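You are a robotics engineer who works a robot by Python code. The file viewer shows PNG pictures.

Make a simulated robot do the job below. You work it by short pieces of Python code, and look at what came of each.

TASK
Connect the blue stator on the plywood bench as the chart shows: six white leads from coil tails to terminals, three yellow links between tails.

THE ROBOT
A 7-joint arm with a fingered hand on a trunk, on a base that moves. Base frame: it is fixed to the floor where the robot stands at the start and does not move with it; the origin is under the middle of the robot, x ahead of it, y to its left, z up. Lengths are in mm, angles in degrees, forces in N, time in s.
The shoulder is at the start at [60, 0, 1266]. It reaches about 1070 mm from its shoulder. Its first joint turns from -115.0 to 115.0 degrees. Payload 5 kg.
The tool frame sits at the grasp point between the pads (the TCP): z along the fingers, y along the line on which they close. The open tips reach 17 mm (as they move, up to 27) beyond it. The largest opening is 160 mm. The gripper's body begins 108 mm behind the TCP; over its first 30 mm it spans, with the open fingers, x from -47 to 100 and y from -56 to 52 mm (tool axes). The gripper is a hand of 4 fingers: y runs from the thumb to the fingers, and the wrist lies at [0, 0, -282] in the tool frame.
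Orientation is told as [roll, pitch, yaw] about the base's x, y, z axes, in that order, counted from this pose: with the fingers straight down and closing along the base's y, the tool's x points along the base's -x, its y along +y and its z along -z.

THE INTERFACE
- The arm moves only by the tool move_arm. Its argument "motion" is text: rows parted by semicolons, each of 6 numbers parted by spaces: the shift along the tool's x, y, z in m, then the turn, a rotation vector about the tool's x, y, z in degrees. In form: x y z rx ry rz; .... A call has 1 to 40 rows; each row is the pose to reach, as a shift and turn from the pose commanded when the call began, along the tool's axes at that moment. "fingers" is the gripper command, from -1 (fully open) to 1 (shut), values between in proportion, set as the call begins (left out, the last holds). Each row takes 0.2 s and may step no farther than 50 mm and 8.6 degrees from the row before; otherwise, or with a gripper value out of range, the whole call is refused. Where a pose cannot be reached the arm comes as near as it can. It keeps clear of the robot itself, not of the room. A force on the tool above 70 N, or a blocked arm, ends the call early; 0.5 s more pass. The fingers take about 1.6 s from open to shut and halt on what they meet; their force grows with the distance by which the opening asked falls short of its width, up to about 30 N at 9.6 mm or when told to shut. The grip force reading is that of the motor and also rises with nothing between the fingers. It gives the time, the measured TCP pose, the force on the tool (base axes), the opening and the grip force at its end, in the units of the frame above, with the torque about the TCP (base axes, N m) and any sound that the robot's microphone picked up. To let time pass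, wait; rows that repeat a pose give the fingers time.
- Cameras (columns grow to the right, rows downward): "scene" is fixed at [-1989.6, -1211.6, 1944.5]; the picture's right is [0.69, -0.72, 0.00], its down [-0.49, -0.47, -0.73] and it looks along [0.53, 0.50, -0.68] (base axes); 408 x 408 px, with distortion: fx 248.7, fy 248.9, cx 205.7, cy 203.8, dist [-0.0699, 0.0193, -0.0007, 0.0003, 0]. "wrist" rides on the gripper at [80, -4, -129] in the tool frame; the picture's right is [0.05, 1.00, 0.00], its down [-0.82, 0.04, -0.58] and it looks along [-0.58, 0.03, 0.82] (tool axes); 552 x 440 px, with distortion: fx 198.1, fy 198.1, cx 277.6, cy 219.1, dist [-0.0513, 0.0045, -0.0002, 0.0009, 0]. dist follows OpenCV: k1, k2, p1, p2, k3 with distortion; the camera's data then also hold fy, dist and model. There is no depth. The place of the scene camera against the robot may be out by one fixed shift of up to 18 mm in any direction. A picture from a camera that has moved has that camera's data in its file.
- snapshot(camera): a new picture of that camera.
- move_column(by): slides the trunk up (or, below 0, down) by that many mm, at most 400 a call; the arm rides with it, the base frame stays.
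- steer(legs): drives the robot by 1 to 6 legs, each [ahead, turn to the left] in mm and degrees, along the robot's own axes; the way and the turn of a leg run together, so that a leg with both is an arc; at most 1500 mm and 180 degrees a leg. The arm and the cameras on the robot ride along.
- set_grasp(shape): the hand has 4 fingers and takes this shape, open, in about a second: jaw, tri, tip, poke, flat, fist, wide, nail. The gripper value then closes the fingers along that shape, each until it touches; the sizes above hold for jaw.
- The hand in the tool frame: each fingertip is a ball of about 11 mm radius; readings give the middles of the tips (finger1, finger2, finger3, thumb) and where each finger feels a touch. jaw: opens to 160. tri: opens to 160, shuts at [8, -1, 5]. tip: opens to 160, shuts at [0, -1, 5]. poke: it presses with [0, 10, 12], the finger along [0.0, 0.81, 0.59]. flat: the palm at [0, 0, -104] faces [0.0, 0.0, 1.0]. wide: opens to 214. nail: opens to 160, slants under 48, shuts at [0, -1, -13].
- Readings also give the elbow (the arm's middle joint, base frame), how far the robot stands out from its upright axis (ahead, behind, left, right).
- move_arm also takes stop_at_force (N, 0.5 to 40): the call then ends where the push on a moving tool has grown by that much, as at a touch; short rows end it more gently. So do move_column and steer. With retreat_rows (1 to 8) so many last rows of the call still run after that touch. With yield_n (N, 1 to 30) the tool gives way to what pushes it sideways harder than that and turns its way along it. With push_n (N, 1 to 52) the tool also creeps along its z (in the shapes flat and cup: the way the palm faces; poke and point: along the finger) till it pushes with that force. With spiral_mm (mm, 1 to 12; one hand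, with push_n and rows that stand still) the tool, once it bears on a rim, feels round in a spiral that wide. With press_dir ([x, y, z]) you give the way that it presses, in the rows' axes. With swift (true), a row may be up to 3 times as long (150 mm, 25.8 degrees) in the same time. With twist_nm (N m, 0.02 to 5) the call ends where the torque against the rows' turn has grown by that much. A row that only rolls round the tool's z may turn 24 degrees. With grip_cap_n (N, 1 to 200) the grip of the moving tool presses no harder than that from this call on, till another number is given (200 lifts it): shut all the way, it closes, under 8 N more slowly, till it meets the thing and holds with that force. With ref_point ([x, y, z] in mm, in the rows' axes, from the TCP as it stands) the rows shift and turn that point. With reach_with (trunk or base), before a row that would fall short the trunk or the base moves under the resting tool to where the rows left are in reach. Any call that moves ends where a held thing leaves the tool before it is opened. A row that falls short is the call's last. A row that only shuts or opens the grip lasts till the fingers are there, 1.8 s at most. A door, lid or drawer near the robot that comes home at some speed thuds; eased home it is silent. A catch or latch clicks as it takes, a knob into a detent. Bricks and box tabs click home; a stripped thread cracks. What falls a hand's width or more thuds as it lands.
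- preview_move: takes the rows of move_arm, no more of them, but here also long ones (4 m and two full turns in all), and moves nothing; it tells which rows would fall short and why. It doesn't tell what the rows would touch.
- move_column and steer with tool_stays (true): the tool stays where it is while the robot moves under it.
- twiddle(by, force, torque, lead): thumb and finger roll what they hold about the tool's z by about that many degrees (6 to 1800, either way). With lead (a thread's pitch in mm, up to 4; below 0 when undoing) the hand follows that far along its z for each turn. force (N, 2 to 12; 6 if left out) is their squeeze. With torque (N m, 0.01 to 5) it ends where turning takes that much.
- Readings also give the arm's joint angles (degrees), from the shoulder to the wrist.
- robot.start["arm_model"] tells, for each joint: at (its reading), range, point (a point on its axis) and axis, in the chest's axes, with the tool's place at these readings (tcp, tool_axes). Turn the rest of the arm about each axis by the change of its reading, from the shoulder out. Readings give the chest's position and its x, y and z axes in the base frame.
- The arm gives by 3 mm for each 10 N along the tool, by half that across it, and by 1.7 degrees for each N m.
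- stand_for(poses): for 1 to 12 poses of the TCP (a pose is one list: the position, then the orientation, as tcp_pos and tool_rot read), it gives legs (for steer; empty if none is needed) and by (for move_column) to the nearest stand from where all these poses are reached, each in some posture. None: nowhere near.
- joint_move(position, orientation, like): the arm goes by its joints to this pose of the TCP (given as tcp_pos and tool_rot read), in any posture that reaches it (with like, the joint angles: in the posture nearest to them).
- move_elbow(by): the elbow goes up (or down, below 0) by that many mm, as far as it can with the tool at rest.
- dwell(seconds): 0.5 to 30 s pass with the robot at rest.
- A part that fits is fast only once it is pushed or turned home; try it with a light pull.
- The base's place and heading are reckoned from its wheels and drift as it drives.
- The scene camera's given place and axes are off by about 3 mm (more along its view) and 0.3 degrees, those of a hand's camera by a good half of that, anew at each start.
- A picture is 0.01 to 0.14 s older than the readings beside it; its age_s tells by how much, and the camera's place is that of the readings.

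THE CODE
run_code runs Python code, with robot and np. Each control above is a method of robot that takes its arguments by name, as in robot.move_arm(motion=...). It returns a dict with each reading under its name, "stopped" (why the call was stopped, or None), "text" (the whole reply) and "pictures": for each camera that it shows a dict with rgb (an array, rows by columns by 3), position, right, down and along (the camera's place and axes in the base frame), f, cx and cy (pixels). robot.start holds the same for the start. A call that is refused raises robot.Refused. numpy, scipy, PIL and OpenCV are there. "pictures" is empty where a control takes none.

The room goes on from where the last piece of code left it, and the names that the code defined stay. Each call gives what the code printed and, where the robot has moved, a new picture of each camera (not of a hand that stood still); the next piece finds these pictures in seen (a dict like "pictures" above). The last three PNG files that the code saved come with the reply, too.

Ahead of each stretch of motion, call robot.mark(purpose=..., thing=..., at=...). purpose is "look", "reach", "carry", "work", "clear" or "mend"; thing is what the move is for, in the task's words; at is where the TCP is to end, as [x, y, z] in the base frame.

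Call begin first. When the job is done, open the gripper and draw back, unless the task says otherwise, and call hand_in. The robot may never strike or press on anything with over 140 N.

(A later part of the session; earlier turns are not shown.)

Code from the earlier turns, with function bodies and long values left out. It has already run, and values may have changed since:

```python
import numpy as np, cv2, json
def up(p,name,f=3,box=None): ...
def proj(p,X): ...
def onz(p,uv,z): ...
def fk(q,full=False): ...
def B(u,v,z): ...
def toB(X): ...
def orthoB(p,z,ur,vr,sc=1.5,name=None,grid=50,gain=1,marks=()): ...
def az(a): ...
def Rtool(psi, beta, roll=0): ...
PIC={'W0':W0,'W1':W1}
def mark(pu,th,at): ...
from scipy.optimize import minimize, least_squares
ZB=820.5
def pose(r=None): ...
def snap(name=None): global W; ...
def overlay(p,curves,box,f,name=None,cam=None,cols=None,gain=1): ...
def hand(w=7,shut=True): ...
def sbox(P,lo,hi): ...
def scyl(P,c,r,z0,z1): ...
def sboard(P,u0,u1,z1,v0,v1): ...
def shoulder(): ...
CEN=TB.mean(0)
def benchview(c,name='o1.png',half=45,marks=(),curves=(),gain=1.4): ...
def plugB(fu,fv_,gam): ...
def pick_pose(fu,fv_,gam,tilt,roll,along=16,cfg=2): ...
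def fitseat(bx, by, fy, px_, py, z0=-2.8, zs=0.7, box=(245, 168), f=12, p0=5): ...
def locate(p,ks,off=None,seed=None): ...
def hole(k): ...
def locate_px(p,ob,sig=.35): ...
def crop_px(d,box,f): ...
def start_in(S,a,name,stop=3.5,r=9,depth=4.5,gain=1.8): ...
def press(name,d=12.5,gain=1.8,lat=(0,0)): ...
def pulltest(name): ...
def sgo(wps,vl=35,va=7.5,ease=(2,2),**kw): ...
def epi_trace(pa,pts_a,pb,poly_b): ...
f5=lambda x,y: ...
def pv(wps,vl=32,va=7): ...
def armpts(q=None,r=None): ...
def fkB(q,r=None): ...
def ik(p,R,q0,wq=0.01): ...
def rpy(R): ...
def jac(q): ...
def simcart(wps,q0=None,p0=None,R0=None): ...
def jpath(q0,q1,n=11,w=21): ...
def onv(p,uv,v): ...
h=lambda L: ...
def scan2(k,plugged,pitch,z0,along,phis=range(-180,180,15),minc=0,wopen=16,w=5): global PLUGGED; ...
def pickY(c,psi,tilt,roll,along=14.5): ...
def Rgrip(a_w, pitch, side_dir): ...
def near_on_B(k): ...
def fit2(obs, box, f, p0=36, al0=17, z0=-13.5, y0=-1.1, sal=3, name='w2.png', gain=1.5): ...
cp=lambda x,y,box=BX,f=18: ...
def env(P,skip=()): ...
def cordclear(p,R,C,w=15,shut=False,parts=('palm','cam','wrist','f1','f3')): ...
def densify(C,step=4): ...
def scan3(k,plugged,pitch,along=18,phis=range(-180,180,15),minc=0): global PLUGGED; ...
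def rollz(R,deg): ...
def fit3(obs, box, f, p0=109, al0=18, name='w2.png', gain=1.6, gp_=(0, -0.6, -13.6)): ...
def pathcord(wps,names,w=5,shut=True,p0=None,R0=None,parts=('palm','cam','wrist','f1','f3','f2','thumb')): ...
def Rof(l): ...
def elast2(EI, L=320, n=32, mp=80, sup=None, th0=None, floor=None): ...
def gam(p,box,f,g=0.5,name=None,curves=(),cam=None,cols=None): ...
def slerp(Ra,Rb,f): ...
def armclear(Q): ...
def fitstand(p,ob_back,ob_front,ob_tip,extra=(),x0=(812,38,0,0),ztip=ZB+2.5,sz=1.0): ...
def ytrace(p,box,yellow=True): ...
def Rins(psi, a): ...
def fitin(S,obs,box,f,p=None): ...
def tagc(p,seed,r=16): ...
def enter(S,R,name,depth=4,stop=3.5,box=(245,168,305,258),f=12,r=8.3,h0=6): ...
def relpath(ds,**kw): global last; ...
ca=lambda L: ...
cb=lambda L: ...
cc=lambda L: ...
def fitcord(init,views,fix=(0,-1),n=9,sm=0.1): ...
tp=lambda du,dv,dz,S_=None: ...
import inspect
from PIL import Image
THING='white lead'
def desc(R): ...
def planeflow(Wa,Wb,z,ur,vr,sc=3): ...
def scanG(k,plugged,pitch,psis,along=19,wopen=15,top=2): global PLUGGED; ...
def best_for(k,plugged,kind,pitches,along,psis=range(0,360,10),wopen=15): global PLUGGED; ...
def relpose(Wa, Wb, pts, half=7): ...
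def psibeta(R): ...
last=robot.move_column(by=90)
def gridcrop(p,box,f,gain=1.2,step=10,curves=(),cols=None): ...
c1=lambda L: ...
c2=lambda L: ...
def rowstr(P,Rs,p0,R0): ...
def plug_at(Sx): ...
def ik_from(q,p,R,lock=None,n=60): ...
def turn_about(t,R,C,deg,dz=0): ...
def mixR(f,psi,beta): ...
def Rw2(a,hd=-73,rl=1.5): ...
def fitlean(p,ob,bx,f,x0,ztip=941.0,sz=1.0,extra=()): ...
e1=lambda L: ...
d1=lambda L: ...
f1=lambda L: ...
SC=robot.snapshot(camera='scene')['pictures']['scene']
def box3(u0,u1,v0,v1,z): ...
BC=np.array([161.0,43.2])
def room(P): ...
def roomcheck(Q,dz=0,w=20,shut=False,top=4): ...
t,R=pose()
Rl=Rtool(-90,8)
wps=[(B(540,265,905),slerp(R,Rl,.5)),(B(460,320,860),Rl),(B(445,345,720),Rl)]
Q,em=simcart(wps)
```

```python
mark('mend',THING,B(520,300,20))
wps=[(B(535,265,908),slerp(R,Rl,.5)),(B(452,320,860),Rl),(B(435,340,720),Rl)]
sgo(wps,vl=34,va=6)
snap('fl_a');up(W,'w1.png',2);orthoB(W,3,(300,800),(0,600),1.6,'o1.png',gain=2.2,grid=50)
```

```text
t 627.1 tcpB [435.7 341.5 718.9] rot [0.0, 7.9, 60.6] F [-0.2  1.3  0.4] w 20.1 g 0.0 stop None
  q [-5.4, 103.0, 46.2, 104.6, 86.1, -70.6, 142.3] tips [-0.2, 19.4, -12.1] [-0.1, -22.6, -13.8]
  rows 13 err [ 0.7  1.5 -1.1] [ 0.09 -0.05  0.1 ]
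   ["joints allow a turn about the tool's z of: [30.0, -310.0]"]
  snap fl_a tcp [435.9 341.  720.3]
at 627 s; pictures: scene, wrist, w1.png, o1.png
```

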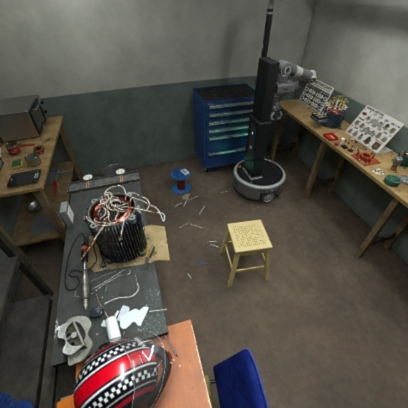

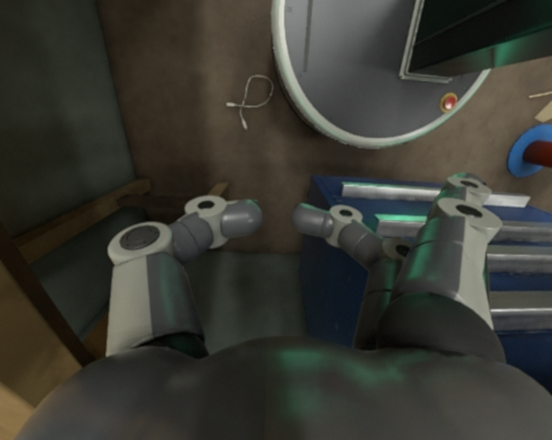

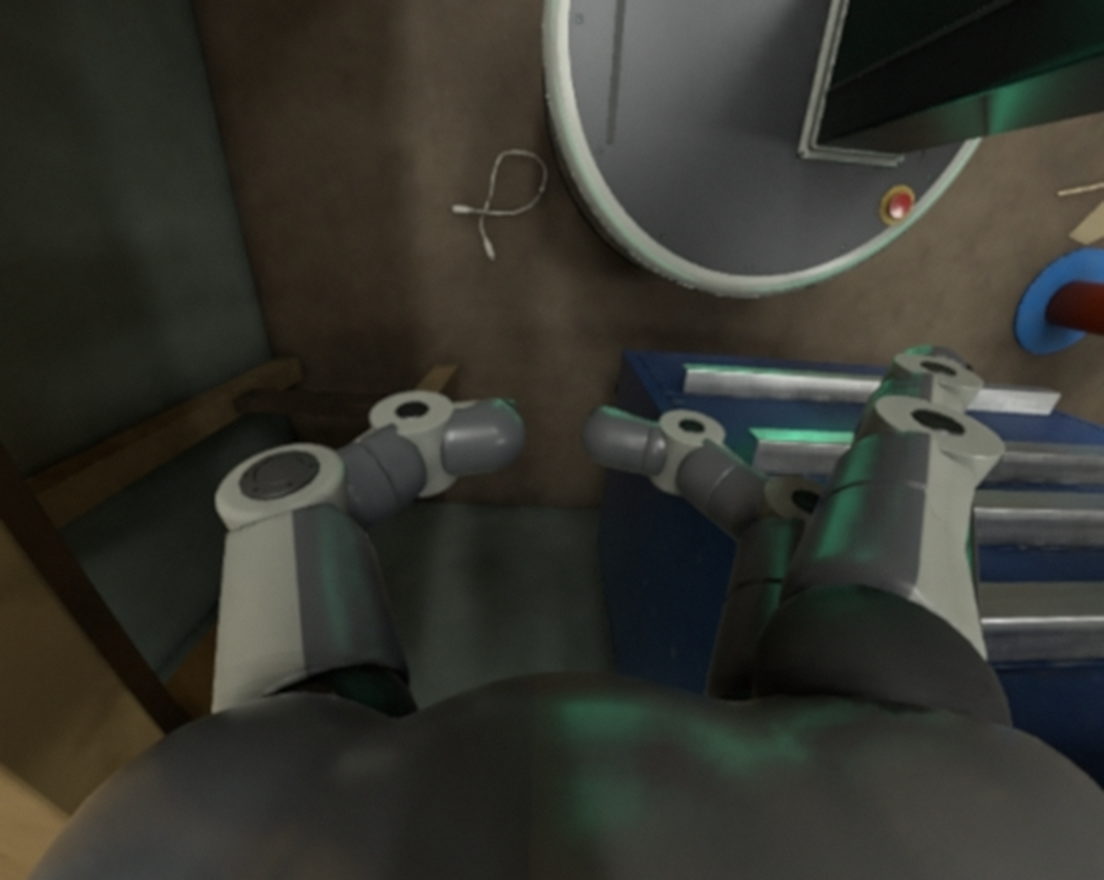

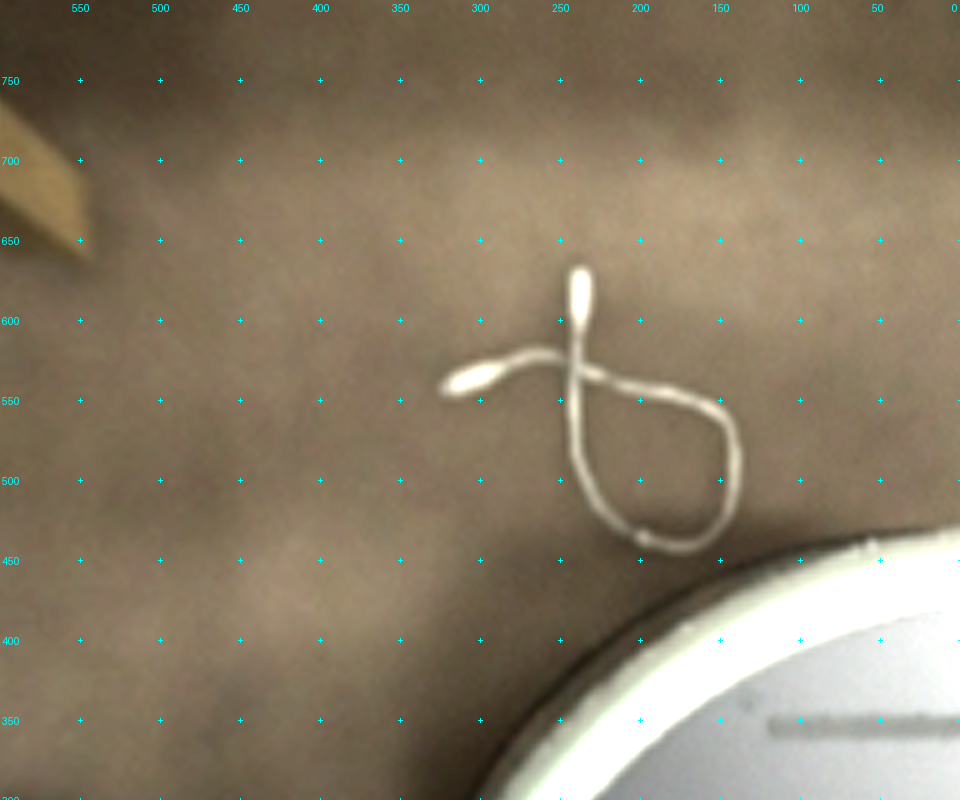

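```python
t,R=pose()
def simseq(steps,q=None,dz=0):
    q=np.array(last['joint angles']) if q is None else q;QQ=[];DZ=[]
    for s in steps:
        if np.isscalar(s):
            for z in np.linspace(dz,dz+s,20): QQ.append(q);DZ.append(z)
            dz+=s
        else:
            Q,em=simcart([(p-[0,0,dz],R_) for p,R_ in s],q0=q);QQ+=list(Q);DZ+=[dz]*len(Q);q=Q[-1]
            if em>1: print('IK err',em)
        print('  q',q.round(),'elbow',(armpts(q)[3]+[0,0,dz]).round(),'n',len(QQ))
    return roomcheck(QQ,np.array(DZ),top=5)
ZB0=ZB;ZB=0.0
pg,Rg=pick_pose(559,316,107,8,10,16);ZB=ZB0;print(toB(pg))
for A in [B(455,400,500),B(470,400,480)]:
    print(simseq([[(A,slerp(R,Rg,.3))],-330,[(B(545,320,190),Rg)],-150,[(pg,Rg)]]))
```

```text
[561.64987847 300.51567754   2.1242213 ]
  q [-20. 131.  54.  52.  86. -52. 102.] elbow [ 467.  171. 1088.] n 20
  q [-20. 131.  54.  52.  86. -52. 102.] elbow [467. 171. 758.] n 40
  q [  4. 130.  54.  55.  98. -49.  58.] elbow [503.  60. 765.] n 51
  q [  4. 130.  54.  55.  98. -49.  58.] elbow [503.  60. 615.] n 71
  q [ -0. 136.  61.  39. 104. -49.  44.] elbow [474.  84. 589.] n 75
[(0, 'thumb', 'floor', 74), (1, 'elbow', 'benchtop', 49), (32, 'f1', 'base', 47), (81, 'upper', 'box', 51), (83, 'fore', 'legL', 41)]
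  q [-24. 135.  57.  42.  90. -50.  94.] elbow [ 444.  183. 1074.] n 21
  q [-24. 135.  57.  42.  90. -50.  94.] elbow [444. 183. 744.] n 41
  q [  5. 131.  55.  55.  98. -50.  58.] elbow [502.  59. 763.] n 51
  q [  5. 131.  55.  55.  98. -50.  58.] elbow [502.  59. 613.] n 71
  q [  0. 137.  61.  39. 103. -50.  44.] elbow [473.  83. 588.] n 75
[(0, 'thumb', 'floor', 74), (3, 'elbow', 'benchtop', 50), (34, 'f1', 'base', 48), (74, 'fore', 'legL', 41), (81, 'upper', 'box', 50)]
at 627 s; pictures: none, as the robot has not moved
```

```python
RA=slerp(R,Rg,.3)
sgo([(B(475,400,490),RA)],vl=34,va=6)
print(armpts().round()[3],toB(np.array(last['elbow'])).round(),last['trunk travel left (down, up)'])
print(simseq([-400,[(B(552,315,125),Rg)],-80,[(pg,Rg)]]))
snap('fl_b');orthoB(W,3,(440,700),(120,400),3,'o1.png',gain=2.2,grid=20)
```

```text
Traceback (most recent call last):
  File "code372", line 2, in <module>
    sgo([(B(475,400,490),RA)],vl=34,va=6)
    ~~~^^^^^^^^^^^^^^^^^^^^^^^^^^^^^^^^^^
  File "code77", line 4, in sgo
    if not tx.startswith('every row'): raise RuntimeError(tx)
                                       ^^^^^^^^^^^^^^^^^^^^^^
RuntimeError: would fall short: row 7, 8, 9, 10 (row 7: the arm would meet the robot's body; short by 20.0 mm and 1.0 degrees; the last pose is in reach with the trunk moved by -100.0 mm; with reach_with the robot looks for a place from which the rows are in reach)
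at 627 s; pictures: scene, wrist
```

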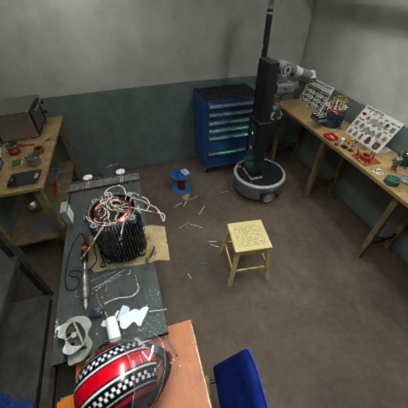

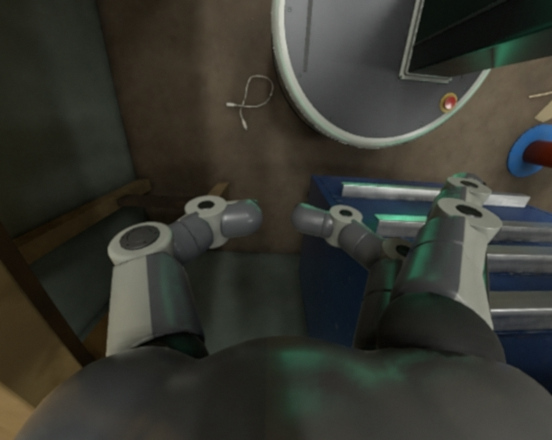

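```python
def sweep(p,R,dz,q0,vals):
    out=[];q=np.array(q0,float)
    for v in vals:
        q=q.copy();q[2]=v;q,e=ik_from(q,p-[0,0,dz],R,lock=2,n=120)
        out.append(q.copy());print(dz,q.round(),round(e,1),'elbow',(armpts(q)[3]+[0,0,dz]).round(),roomcheck([q],dz,top=3)[:3])
    return out
t,R=pose();q0=np.array(last['joint angles'])
s0=sweep(B(470,390,720),RA,0,q0,[46,30,15,0,-15,-30])
s1=sweep(pg,Rg,-720,s0[1],[30,45,60,15,0,-15,-30,-45])
```

```text
0 [ -9. 100.  46.  97.  93. -59. 125.] 0.0 elbow [ 587.  138. 1270.] [(11, 'thumb', 'benchtop', 0), (97, 'thumb', 'legL', 0), (163, 'fore', 'cab', 0)]
0 [-24.  88.  30.  97. 101. -37. 122.] 0.0 elbow [ 564.  228. 1343.] [(11, 'thumb', 'benchtop', 0), (97, 'thumb', 'legL', 0), (163, 'fore', 'cab', 0)]
0 [-39.  82.  15.  97. 118. -20. 109.] 0.0 elbow [ 514.  300. 1379.] [(11, 'thumb', 'benchtop', 0), (97, 'thumb', 'legL', 0), (163, 'fore', 'cab', 0)]
0 [-53.  80.   0.  97. 185. -10.  49.] 0.0 elbow [ 449.  359. 1391.] [(11, 'thumb', 'benchtop', 0), (97, 'thumb', 'legL', 0), (163, 'fore', 'cab', 0)]
0 [-68.  82. -15.  97. 253. -20.  -2.] 0.0 elbow [ 373.  403. 1379.] [(11, 'thumb', 'benchtop', 0), (97, 'thumb', 'legL', 0), (154, 'fore', 'cab', 0)]
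0 [-82.  88. -30.  97. 278. -38.  -5.] 0.0 elbow [ 289.  427. 1343.] [(11, 'thumb', 'benchtop', 0), (97, 'thumb', 'legL', 0), (143, 'fore', 'cab', 0)]
-720 [ -1.  88.  30.  94. 119. -30.  66.] 0.0 elbow [608.  79. 619.] [(0, 'thumb', 'floor', 0), (37, 'f1', 'base', 0), (90, 'upper', 'benchtop', 0)]
-720 [ 12.  99.  45.  94. 104. -50.  78.] 0.0 elbow [597.  -3. 554.] [(0, 'thumb', 'floor', 0), (37, 'f1', 'base', 0), (143, 'upper', 'benchtop', 0)]
-720 [ 25. 115.  60.  94.  94. -74.  82.] 0.0 elbow [546. -65. 460.] [(0, 'thumb', 'floor', 0), (37, 'f1', 'base', 0), (106, 'upper', 'legM', 0)]
-720 [-15.  83.  15.  94. 158. -17.  34.] 0.0 elbow [592. 163. 654.] [(0, 'thumb', 'floor', 0), (37, 'f1', 'base', 0), (58, 'upper', 'benchtop', 0)]
-720 [-29.  81.   0.  94. 224. -19. -20.] 0.0 elbow [557. 241. 665.] [(0, 'thumb', 'floor', 0), (37, 'f1', 'base', 0), (47, 'upper', 'benchtop', 0)]
-720 [-44.  83. -15.  94. 260. -32. -37.] 0.0 elbow [506. 309. 654.] [(0, 'thumb', 'floor', 0), (37, 'f1', 'base', 0), (73, 'upper', 'benchtop', 0)]
-720 [-58.  88. -30.  94. 282. -49. -37.] 0.0 elbow [442. 365. 619.] [(0, 'thumb', 'floor', 0), (37, 'f1', 'base', 0), (102, 'elbow', 'legL', 0)]
-720 [-71.  99. -45.  94. 303. -70. -28.] 0.0 elbow [364. 396. 554.] [(0, 'thumb', 'floor', 0), (37, 'f1', 'base', 0), (114, 'fore', 'legL', 0)]
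at 627 s; pictures: none, as the robot has not moved
```

```python
orthoB(SC,0,(-900,700),(-800,900),0.6,'o1.png',gain=1.5,grid=100,marks=[(51+345*np.cos(a),43+345*np.sin(a)) for a in np.linspace(0,6.28,60)])
print(toB(np.array([np.cos(np.radians(-28.5)),np.sin(np.radians(-28.5)),0])))
```

```text
[0.9998477  0.01745241 0.        ]
at 627 s; pictures: o1.png
```

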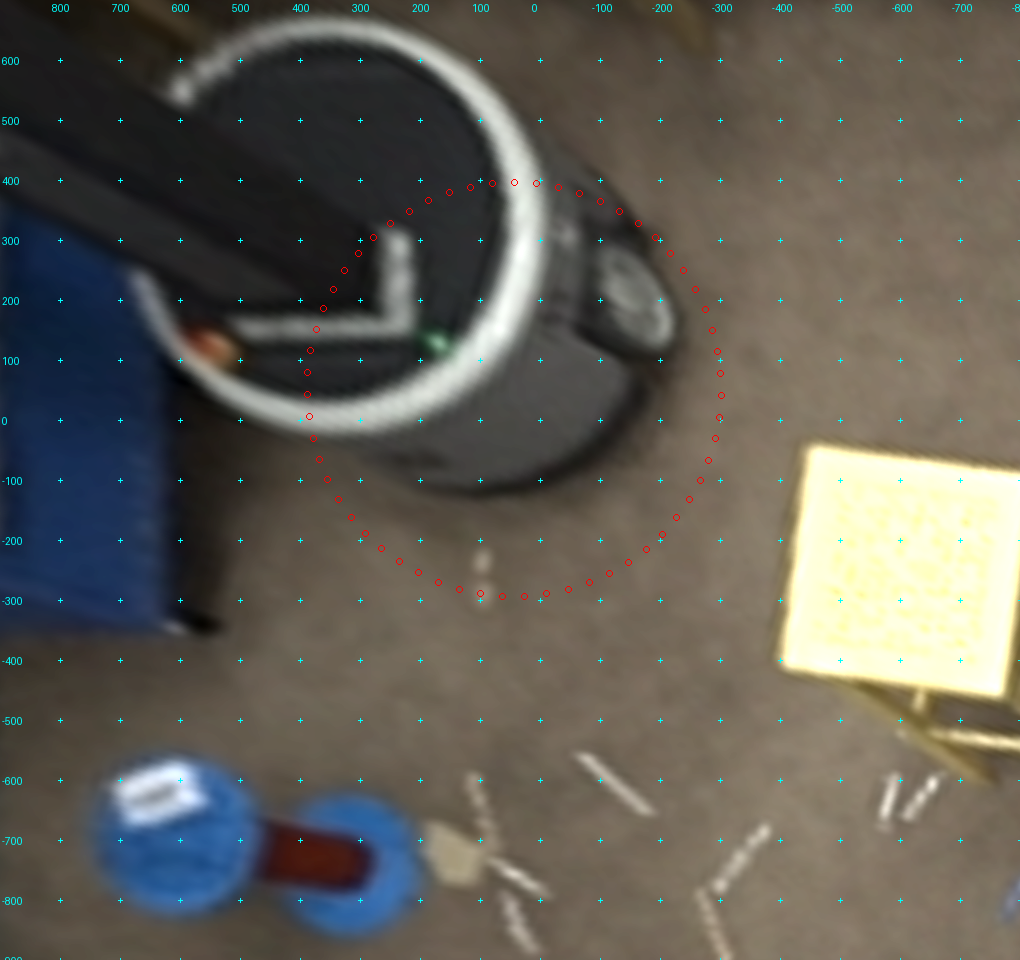

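```python
import inspect
S=robot.snapshot(camera='scene')['pictures']['scene']
Wp=robot.snapshot(camera='wrist')['pictures']['wrist']
Image.fromarray(S['rgb']).resize((1224,1224),Image.BICUBIC).save('s.png')
Image.fromarray(Wp['rgb']).resize((1104,880),Image.BICUBIC).save('w.png')
orthoB(Wp,5.7,(300,800),(0,550),2,'o.png',gain=1.6)
```

```text
at 627 s; pictures: s.png, w.png, o.png
```

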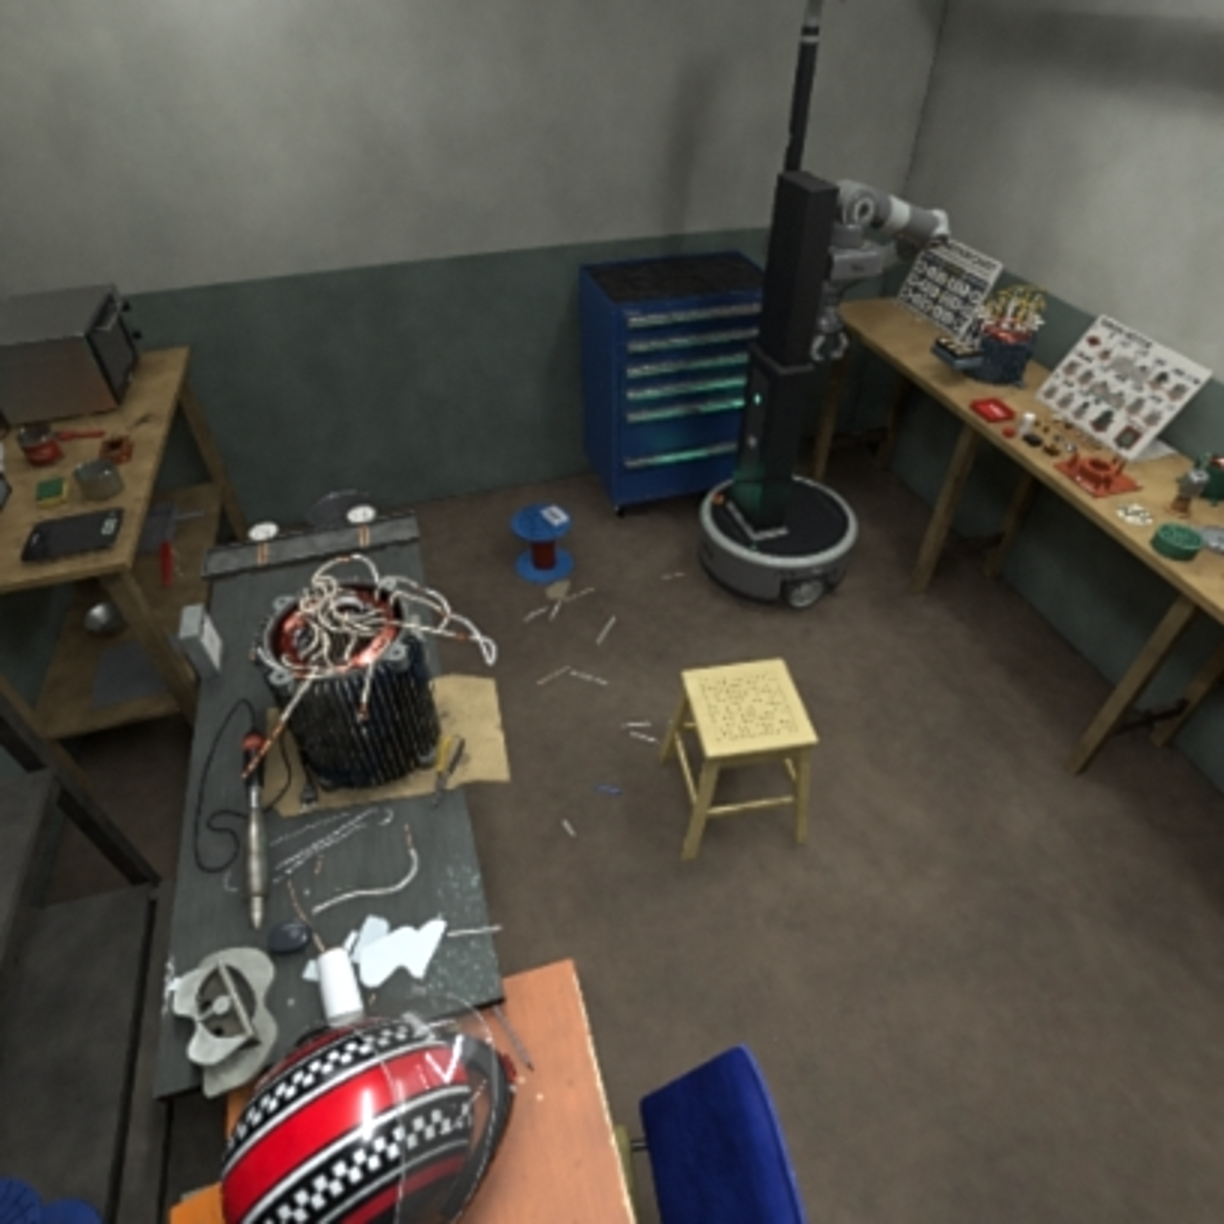

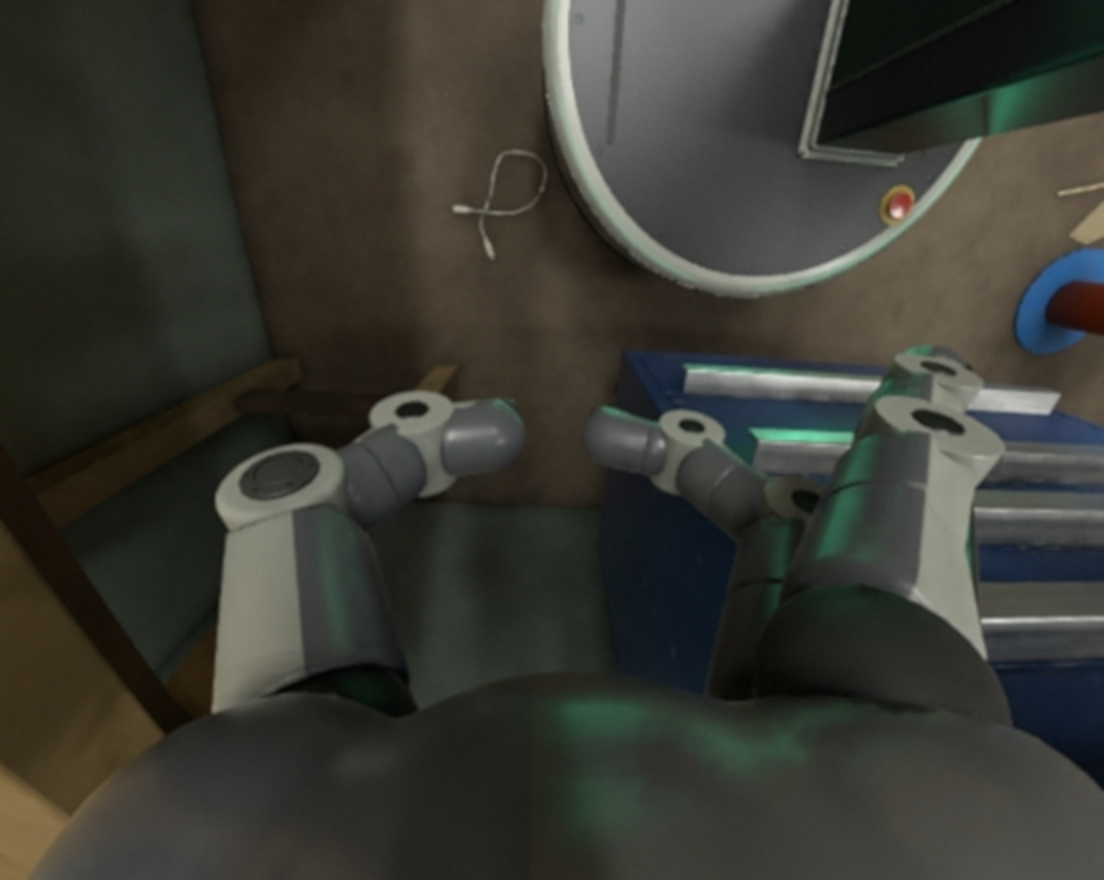

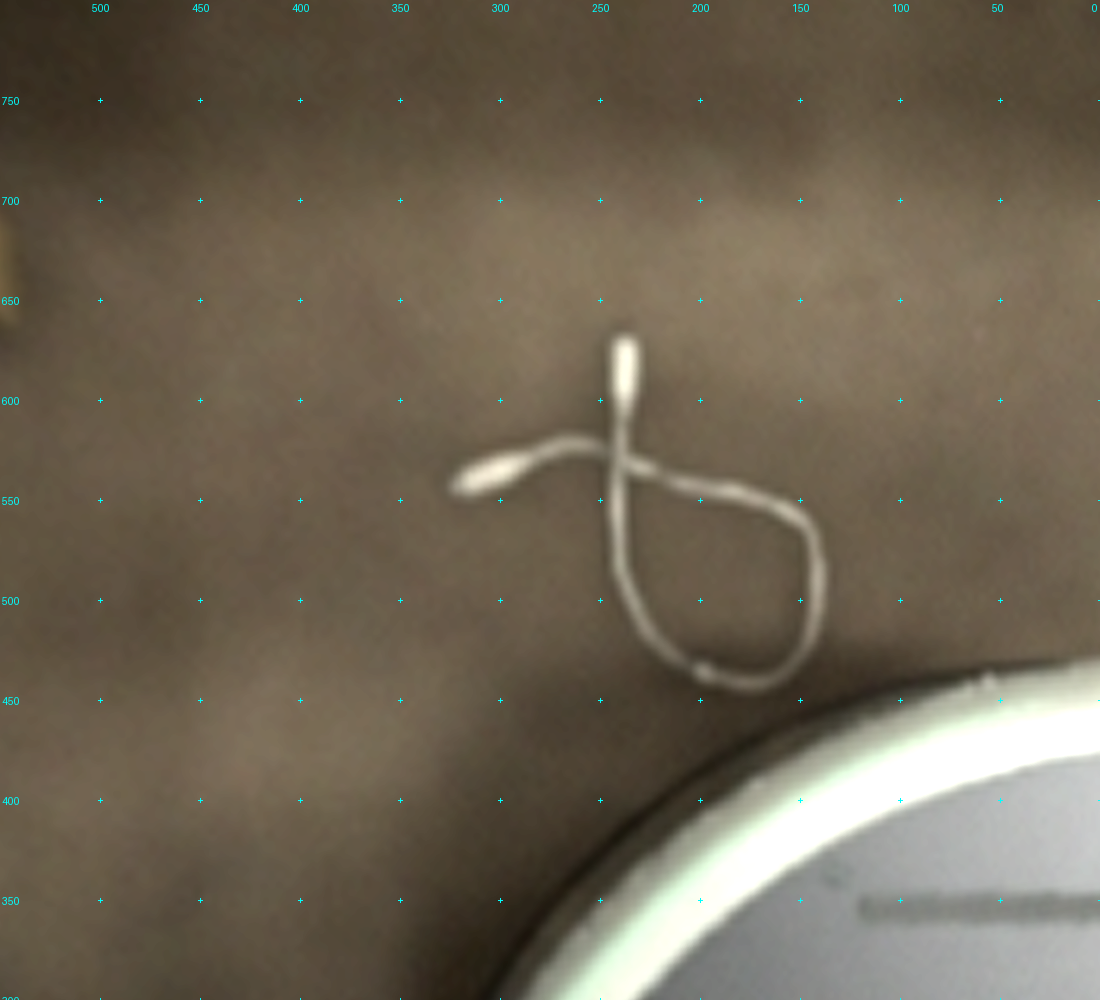

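```python
t,R=pose()
mark('mend',THING,t+B(-112,0,0))
last=robot.steer(legs=[[-112,0]])
print(last['text'])
BC=toB(np.r_[last['robot x, y, heading'][:2],0])[:2];print(BC)
print(toB(pose()[0]),toB(last['elbow']),toB(shoulder()))
```

```text
time: 628.8
tcp_pos: [444.4, 138.4, 720.8]
tool_rot: [0.1, 7.9, 60.6]
contact_force: [-0.3, 0.8, -0.2]
torque: [0.0, 0.04, 0.04]
width: 20.1
grip_force: 0.2
shape: nail
fingertips: [[29.7, 122.3, -12.4], [-0.2, 19.4, -12.1], [-29.9, 123.3, -13.1], [-0.1, -22.6, -13.8]]
joint angles: [-5.3, 102.9, 46.2, 104.9, 86.0, -70.6, 142.4]
elbow: [463.3, -136.6, 1246.0]
trunk travel left (down, up): [-971.0, 19.0]
robot x, y, heading: [61.3, 13.2, -28.6]
stands out: [503.0, 302.0, 402.0, 345.0]
chest position: [61.3, 15.5, 1362.4]
chest axes: [[0.8783, -0.4782, -0.0007], [0.4782, 0.8783, -0.0002], [0.0007, -0.0001, 1.0]]
[46.85281317 41.67425942]
[318.63465056 339.29025843 720.8       ] [ 470.50085224  109.24924733 1246.        ] [ 105.71486023   44.65356866 1362.358     ]
at 629 s; pictures: scene, wrist
```

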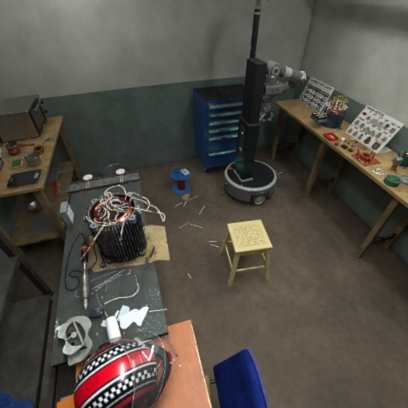

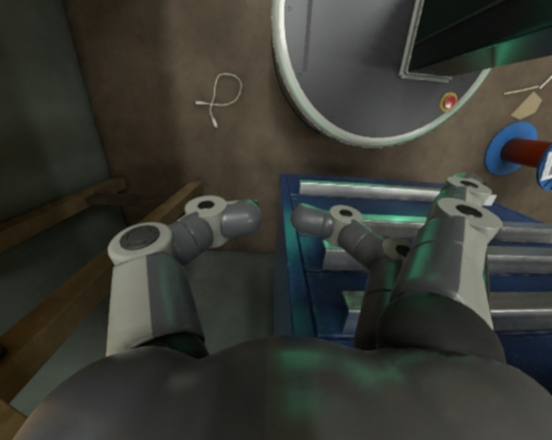

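```python
snap('floor2')
orthoB(W,5.7,(430,680),(110,360),4,'o.png',grid=20,gain=1.4)
ZB0=ZB
ZB=0
pg,Rg=pick_pose(559,316,107,8,10,16,cfg=2)
ZB=ZB0
print(toB(pg),psibeta(Rg) )
t,R=pose()
for mid in [(400,345),(420,340),(400,370)]:
    print(mid)
    print(simseq([[(B(mid[0],mid[1],720),slerp(R,Rg,.5))],-330,-320,[(pg+[0,0,45],Rg)],[(pg,Rg)]]))
```

```text
snap floor2 tcp [319.2 340.2 720.8]
[561.64987847 300.51567754   2.1242213 ] (np.float64(-73.0), np.float64(-8.1), np.float64(10.0))
(400, 345)
  q [  5. 103.  49.  98.  91. -62. 110.] elbow [ 478.   48. 1249.] n 7
  q [  5. 103.  49.  98.  91. -62. 110.] elbow [478.  48. 919.] n 27
  q [  5. 103.  49.  98.  91. -62. 110.] elbow [478.  48. 599.] n 47
  q [ 13. 111.  59.  69. 112. -65.  59.] elbow [459.   2. 556.] n 62
  q [ 10. 116.  59.  61. 111. -64.  54.] elbow [445.  23. 525.] n 66
[(0, 'thumb', 'floor', 65), (22, 'elbow', 'benchtop', 30), (34, 'f1', 'base', 35), (83, 'upper', 'box', 33), (137, 'palm', 'legL', 54)]
(420, 340)
  q [  6. 103.  49.  96.  93. -62. 107.] elbow [ 478.   41. 1250.] n 9
  q [  6. 103.  49.  96.  93. -62. 107.] elbow [478.  41. 920.] n 29
  q [  6. 103.  49.  96.  93. -62. 107.] elbow [478.  41. 600.] n 49
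  q [ 13. 111.  59.  69. 112. -66.  59.] elbow [459.   2. 556.] n 62
  q [ 10. 116.  59.  61. 111. -64.  54.] elbow [445.  23. 524.] n 66
[(0, 'thumb', 'floor', 65), (15, 'elbow', 'benchtop', 30), (45, 'f1', 'base', 48), (79, 'upper', 'box', 23), (137, 'palm', 'legL', 55)]
(400, 370)
  q [  2. 104.  51.  95.  93. -63. 110.] elbow [ 475.   68. 1243.] n 8
  q [  2. 104.  51.  95.  93. -63. 110.] elbow [475.  68. 913.] n 28
  q [  2. 104.  51.  95.  93. -63. 110.] elbow [475.  68. 593.] n 48
  q [ 13. 111.  59.  69. 111. -66.  60.] elbow [458.   1. 554.] n 63
  q [ 10. 116.  60.  61. 111. -64.  54.] elbow [444.  22. 523.] n 67
[(0, 'thumb', 'floor', 66), (23, 'elbow', 'benchtop', 29), (53, 'f1', 'base', 35), (96, 'upper', 'box', 33), (126, 'palm', 'legL', 54)]
at 629 s; pictures: o.png
```

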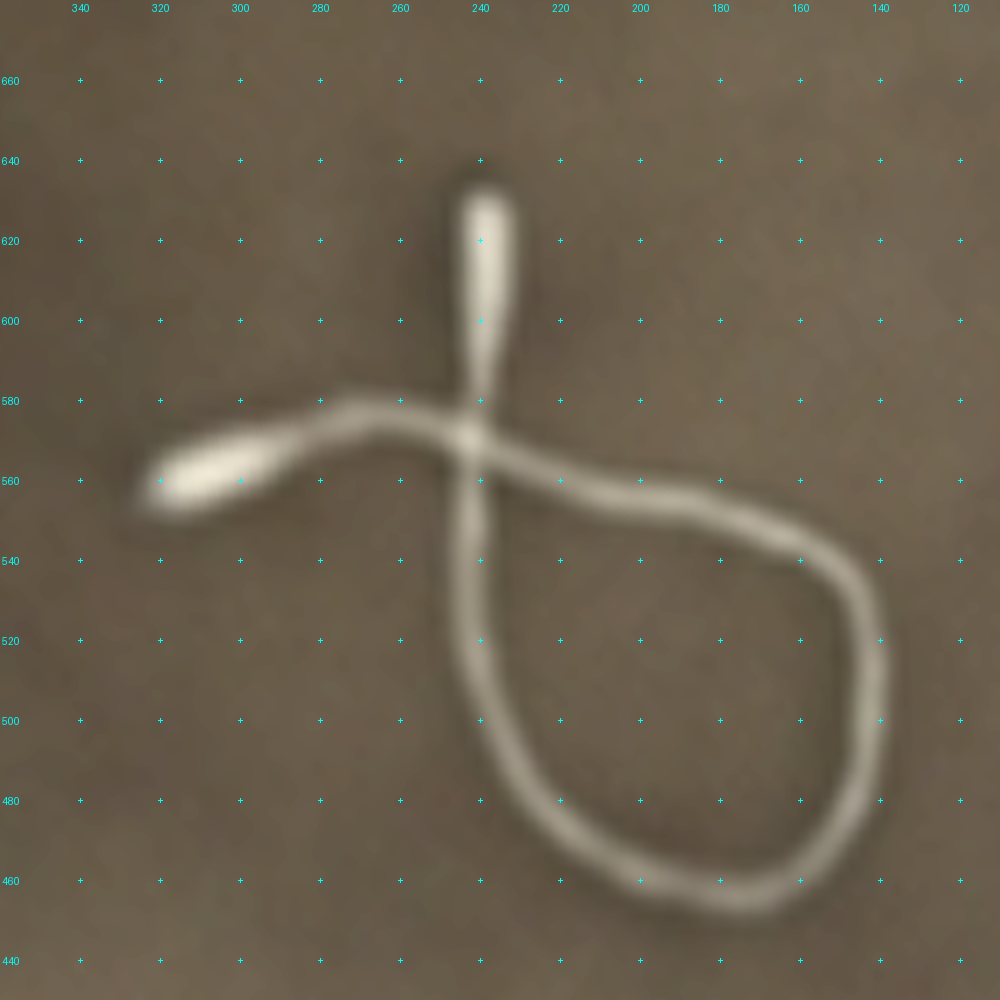

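```python
t,R=pose()
for mid in [(400,390),(390,400),(410,400)]:
    print(mid,simseq([-330,[(B(mid[0],mid[1],390),slerp(R,Rg,.4))],-300,[(pg+[0,0,45],Rg)],[(pg,Rg)]]))
mark('mend',THING,t+[0,0,-330])
last=robot.move_column(by=-330)
print(last['stopped'],toB(pose()[0]).round(),toB(last['elbow']).round(),last['stands out'],last['joint angles'])
```

```text
q [ -5. 103.  46. 105.  86. -71. 142.] elbow [471. 113. 919.] n 20
  q [ -2. 105.  52.  92.  94. -65. 114.] elbow [472.  92. 911.] n 28
  q [ -2. 105.  52.  92.  94. -65. 114.] elbow [472.  92. 611.] n 48
  q [ 12. 114.  60.  66. 110. -66.  58.] elbow [451.   9. 558.] n 64
  q [  9. 119.  61.  56. 110. -64.  52.] elbow [436.  33. 527.] n 68
(400, 390) [(0, 'thumb', 'floor', 67), (27, 'elbow', 'benchtop', 29), (70, 'f1', 'base', 36), (114, 'upper', 'box', 27), (115, 'palm', 'legL', 54)]
  q [ -5. 103.  46. 105.  86. -71. 142.] elbow [471. 113. 919.] n 20
  q [ -3. 105.  53.  92.  94. -65. 115.] elbow [470. 102. 909.] n 28
  q [ -3. 105.  53.  92.  94. -65. 115.] elbow [470. 102. 609.] n 48
  q [ 13. 114.  60.  66. 110. -66.  58.] elbow [451.   9. 558.] n 65
  q [  9. 119.  61.  56. 110. -64.  52.] elbow [436.  33. 527.] n 69
(390, 400) [(0, 'thumb', 'floor', 68), (32, 'elbow', 'benchtop', 27), (72, 'f1', 'base', 36), (114, 'palm', 'legL', 55), (122, 'upper', 'box', 26)]
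  q [ -5. 103.  46. 105.  86. -71. 142.] elbow [471. 113. 919.] n 20
  q [ -3. 105.  53.  89.  95. -66. 112.] elbow [470.  99. 909.] n 30
  q [ -3. 105.  53.  89.  95. -66. 112.] elbow [470.  99. 609.] n 50
  q [ 13. 114.  60.  66. 110. -66.  58.] elbow [451.   8. 557.] n 66
  q [  9. 119.  62.  56. 110. -64.  52.] elbow [435.  33. 526.] n 70
(410, 400) [(0, 'thumb', 'floor', 69), (25, 'elbow', 'benchtop', 29), (84, 'f1', 'base', 38), (107, 'fore', 'legL', 54), (119, 'upper', 'box', 26)]
None [319. 340. 393.] [471. 111. 918.] [502.0, 302.0, 402.0, 345.0] [-5.2, 103.1, 46.4, 104.8, 86.0, -70.7, 142.4]
at 633 s; pictures: scene, wrist
```

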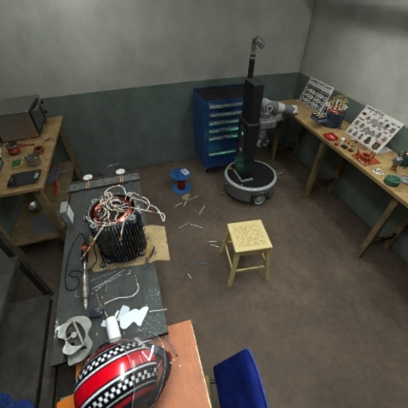

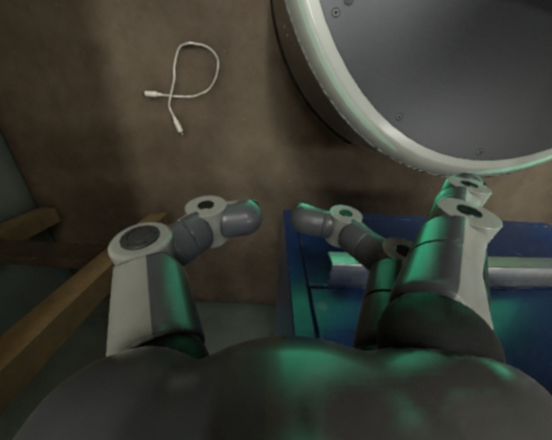

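```python
t,R=pose()
for mid in [(400,390,420),(400,400,430)]:
    print(mid,simseq([[(B(*mid),slerp(R,Rg,.4))],-360,[(pg+[0,0,45],Rg)],[(pg,Rg)]]))
wp=[(B(400,400,425),slerp(R,Rg,.4))]
print(pv(wp))
mark('mend',THING,wp[-1][0])
sgo(wp,vl=32,va=6)
print(toB(last['elbow']).round(),last['stands out'],last['joint angles'],last['trunk travel left (down, up)'],last['robot x, y, heading'])
```

```text
q [ -1. 102.  53.  96.  96. -67. 115.] elbow [478.  86. 931.] n 9
  q [ -1. 102.  53.  96.  96. -67. 115.] elbow [478.  86. 571.] n 29
  q [ 16. 108.  61.  76. 112. -69.  64.] elbow [465. -16. 537.] n 45
  q [ 13. 113.  60.  68. 110. -67.  59.] elbow [454.   1. 506.] n 49
(400, 390, 420) [(0, 'thumb', 'floor', 48), (23, 'elbow', 'benchtop', 11), (70, 'f1', 'base', 17), (105, 'upper', 'box', 8), (115, 'palm', 'legL', 35)]
  q [ -2. 101.  55.  96.  97. -68. 116.] elbow [478.  92. 936.] n 10
  q [ -2. 101.  55.  96.  97. -68. 116.] elbow [478.  92. 576.] n 30
  q [ 16. 108.  61.  76. 112. -69.  64.] elbow [464. -17. 535.] n 46
  q [ 14. 113.  61.  68. 110. -67.  59.] elbow [453.   1. 505.] n 50
(400, 400, 430) [(0, 'thumb', 'floor', 49), (23, 'elbow', 'benchtop', 14), (78, 'f1', 'base', 19), (109, 'upper', 'box', 9), (111, 'palm', 'legL', 36)]
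(6, 'every row is in reach')
t 634.7 tcpB [397.4 400.2 423. ] rot [4.5, 2.2, 67.3] F [-0.7  0.4  0.6] w 20.1 g 0.0 stop None
  q [-2.1, 101.4, 54.1, 95.1, 96.8, -67.6, 115.9] tips [-0.2, 19.4, -12.1] [-0.1, -22.6, -13.8]
  rows 6 err [-2.6  0.2 -2. ] [-0.3   0.    0.16]
   ["joints allow a turn about the tool's z of: [110.0, -280.0]"]
[476.  97. 933.] [503.0, 302.0, 429.0, 345.0] [-2.1, 101.4, 54.1, 95.1, 96.8, -67.6, 115.9] [-641.0, 349.0] [61.4, 13.2, -28.6]
at 635 s; pictures: scene, wrist
```

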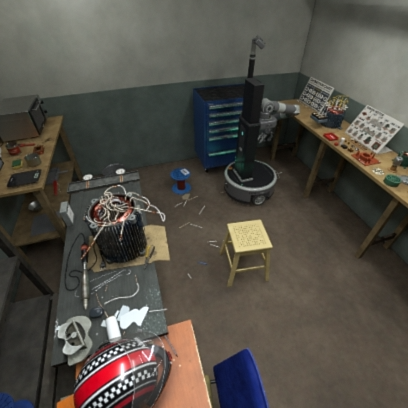

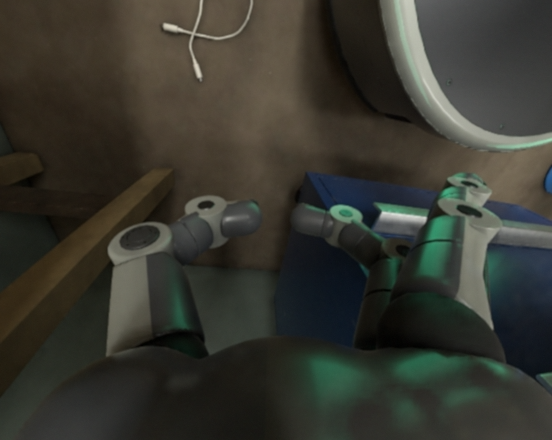

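```python
t,R=pose()
mark('mend',THING,t+[0,0,-345])
last=robot.move_column(by=-345)
print(last['stopped'],toB(pose()[0]).round(),toB(last['elbow']).round(),last['stands out'],last['joint angles'],last['contact_force'])
print([l for l in last['text'].split('\n') if 'heard' in l or 'sound' in l])
snap('floor3')
f=PIC['floor2']
ZB=0
pg,Rg=pick_pose(558.5,318,107,8,10,16,cfg=2)
ZB=ZB0
print(pv([(pg+[0,0,45],Rg)]),simseq([[(pg+[0,0,45],Rg)],[(pg,Rg)]]))
```

```text
None [399. 400.  79.] [476.  92. 590.] [503.0, 302.0, 428.0, 345.0] [-1.9, 101.5, 54.2, 95.2, 96.6, -67.8, 116.1] [0.2, -0.6, 1.4]
[]
  snap floor3 tcp [397.4 399.5  78.5]
  q [ 15. 109.  61.  73. 111. -69.  63.] elbow [461. -10. 540.] n 16
  q [ 12. 114.  61.  66. 110. -66.  58.] elbow [450.   9. 510.] n 20
(9, 'every row is in reach') [(0, 'thumb', 'floor', 19), (77, 'f1', 'base', 0), (111, 'palm', 'legL', 6), (148, 'upper', 'benchtop', 0), (160, 'fore', 'cab', 0)]
at 639 s; pictures: scene, wrist
```

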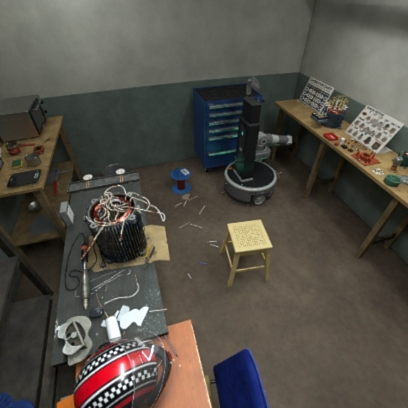

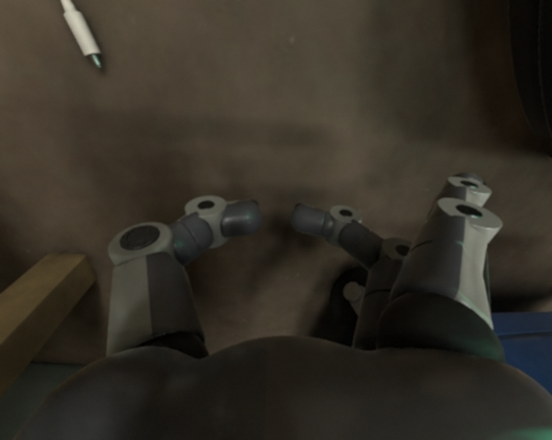

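```python
mark('mend',THING,pg+[0,0,40])
sgo([(pg+[0,0,40],Rg)],vl=32,va=6,w=18)
snap('floor4')
ZB=0
benchview((560,305),'o1.png',marks=[(558.5,318)])
ZB=ZB0
print(toB(last['elbow']).round())
```

```text
t 641.7 tcpB [562.1 301.5  39.3] rot [10.2, -8.2, 76.0] F [ 0.2  0.5 -0.7] w 18.2 g 0.0 stop None
  q [14.4, 109.6, 60.0, 72.0, 111.9, -67.4, 61.2] tips [0.2, 20.0, -12.6] [0.0, -22.2, -14.0]
  rows 9 err [ 1.  -1.  -2.8] [ 0.34  0.02 -0.09]
   ["joints allow a turn about the tool's z of: [140.0, -20.0]"]
  snap floor4 tcp [563.2 302.6  40.4]
[462.  -7. 536.]
at 642 s; pictures: scene, wrist, o1.png
```

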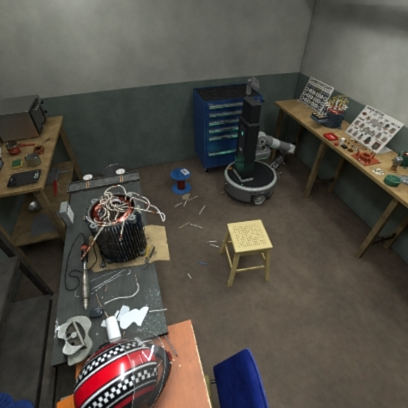

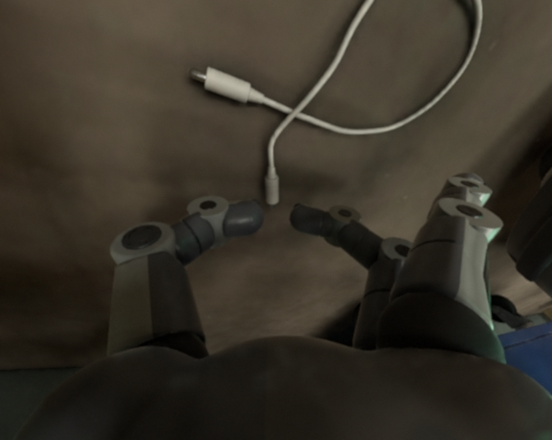

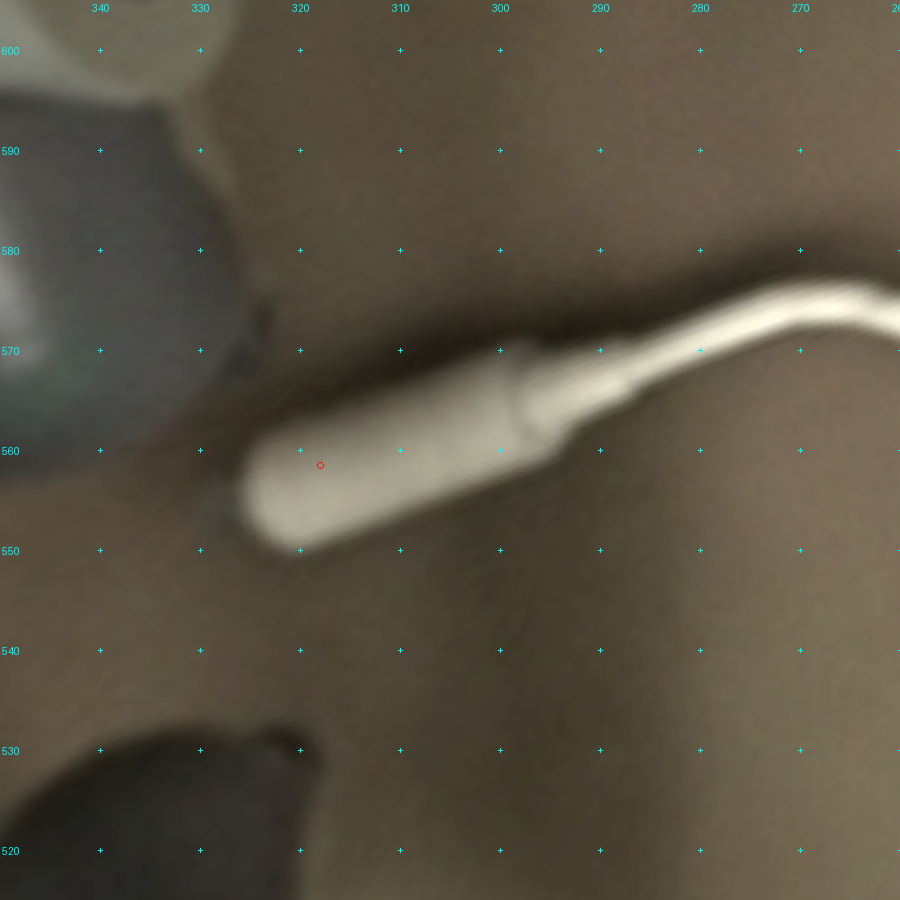

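```python
ZB=0
cv=plugB(556.9,320.6,108.5)
ZB=ZB0
a=overlay(PIC['floor4'],cv,(250,160,300,215),14,None,gain=1.5)
b=overlay(PIC['floor3'],cv,(50,0,115,80),10,None,gain=1.3)
im=Image.new('RGB',(a.width+b.width,max(a.height,b.height)));im.paste(a,(0,0));im.paste(b,(a.width,0));im.save('o1.png')
```

```text
at 642 s; pictures: o1.png
```

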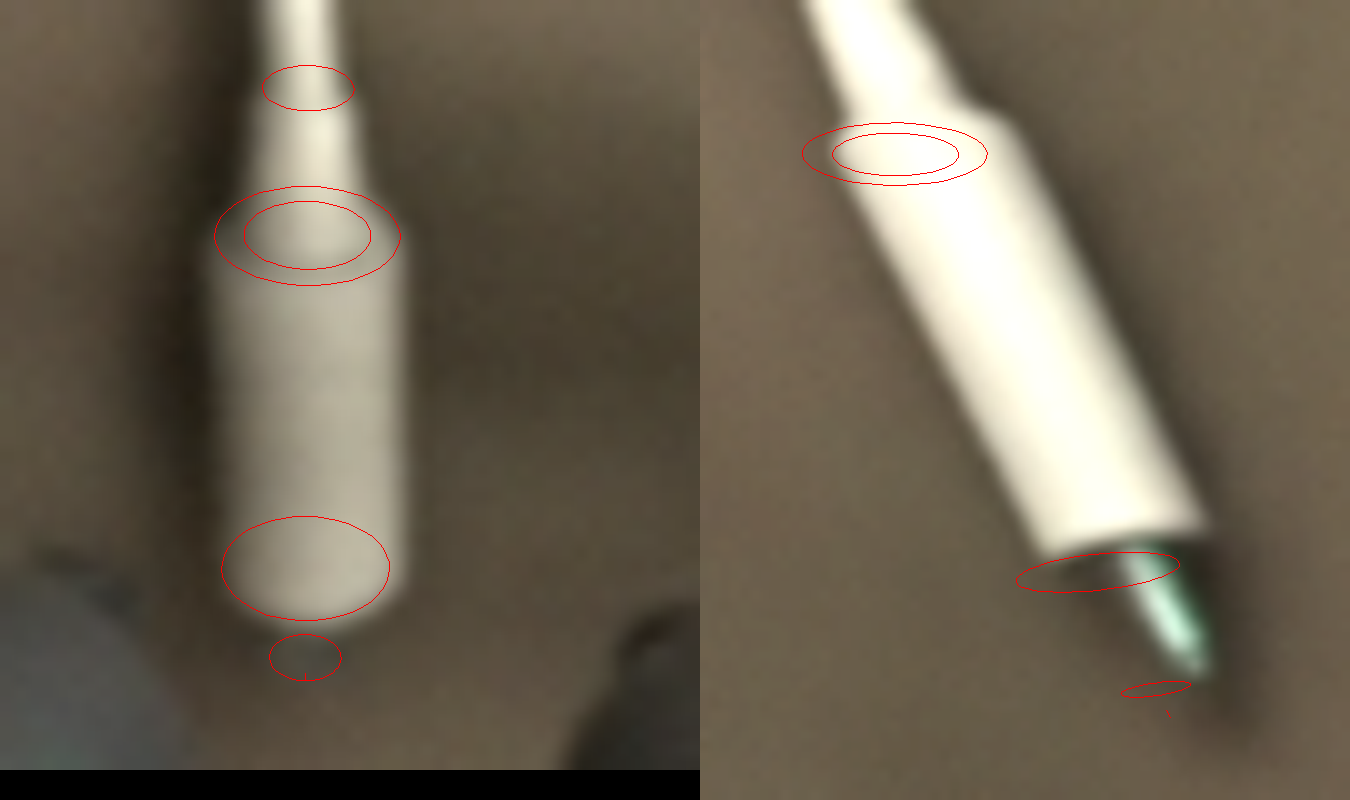

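```python
def f_(x):
    F=B(x[0],x[1],x[2]);a=az(x[3])
    g=lambda p,X,box,f:(proj(p,X)-box+.5)*f
    return np.r_[g(PIC['floor4'],F,np.array([250,160]),14)-[309,572],g(PIC['floor4'],F-26*a,np.array([250,160]),14)-[308,238],
                 (g(PIC['floor3'],F,np.array([50,0]),10)-[425,545]),(g(PIC['floor3'],F-26*a,np.array([50,0]),10)-[220,135])]
o=least_squares(f_,[557,320,5.7,108]);print(o.x.round(1),o.fun.round())
```

```text
[555.9 319.9   5.4 109.2] [ 13. -13.  12. -12. -12.  20. -13.  13.]
at 642 s; pictures: none, as the robot has not moved
```

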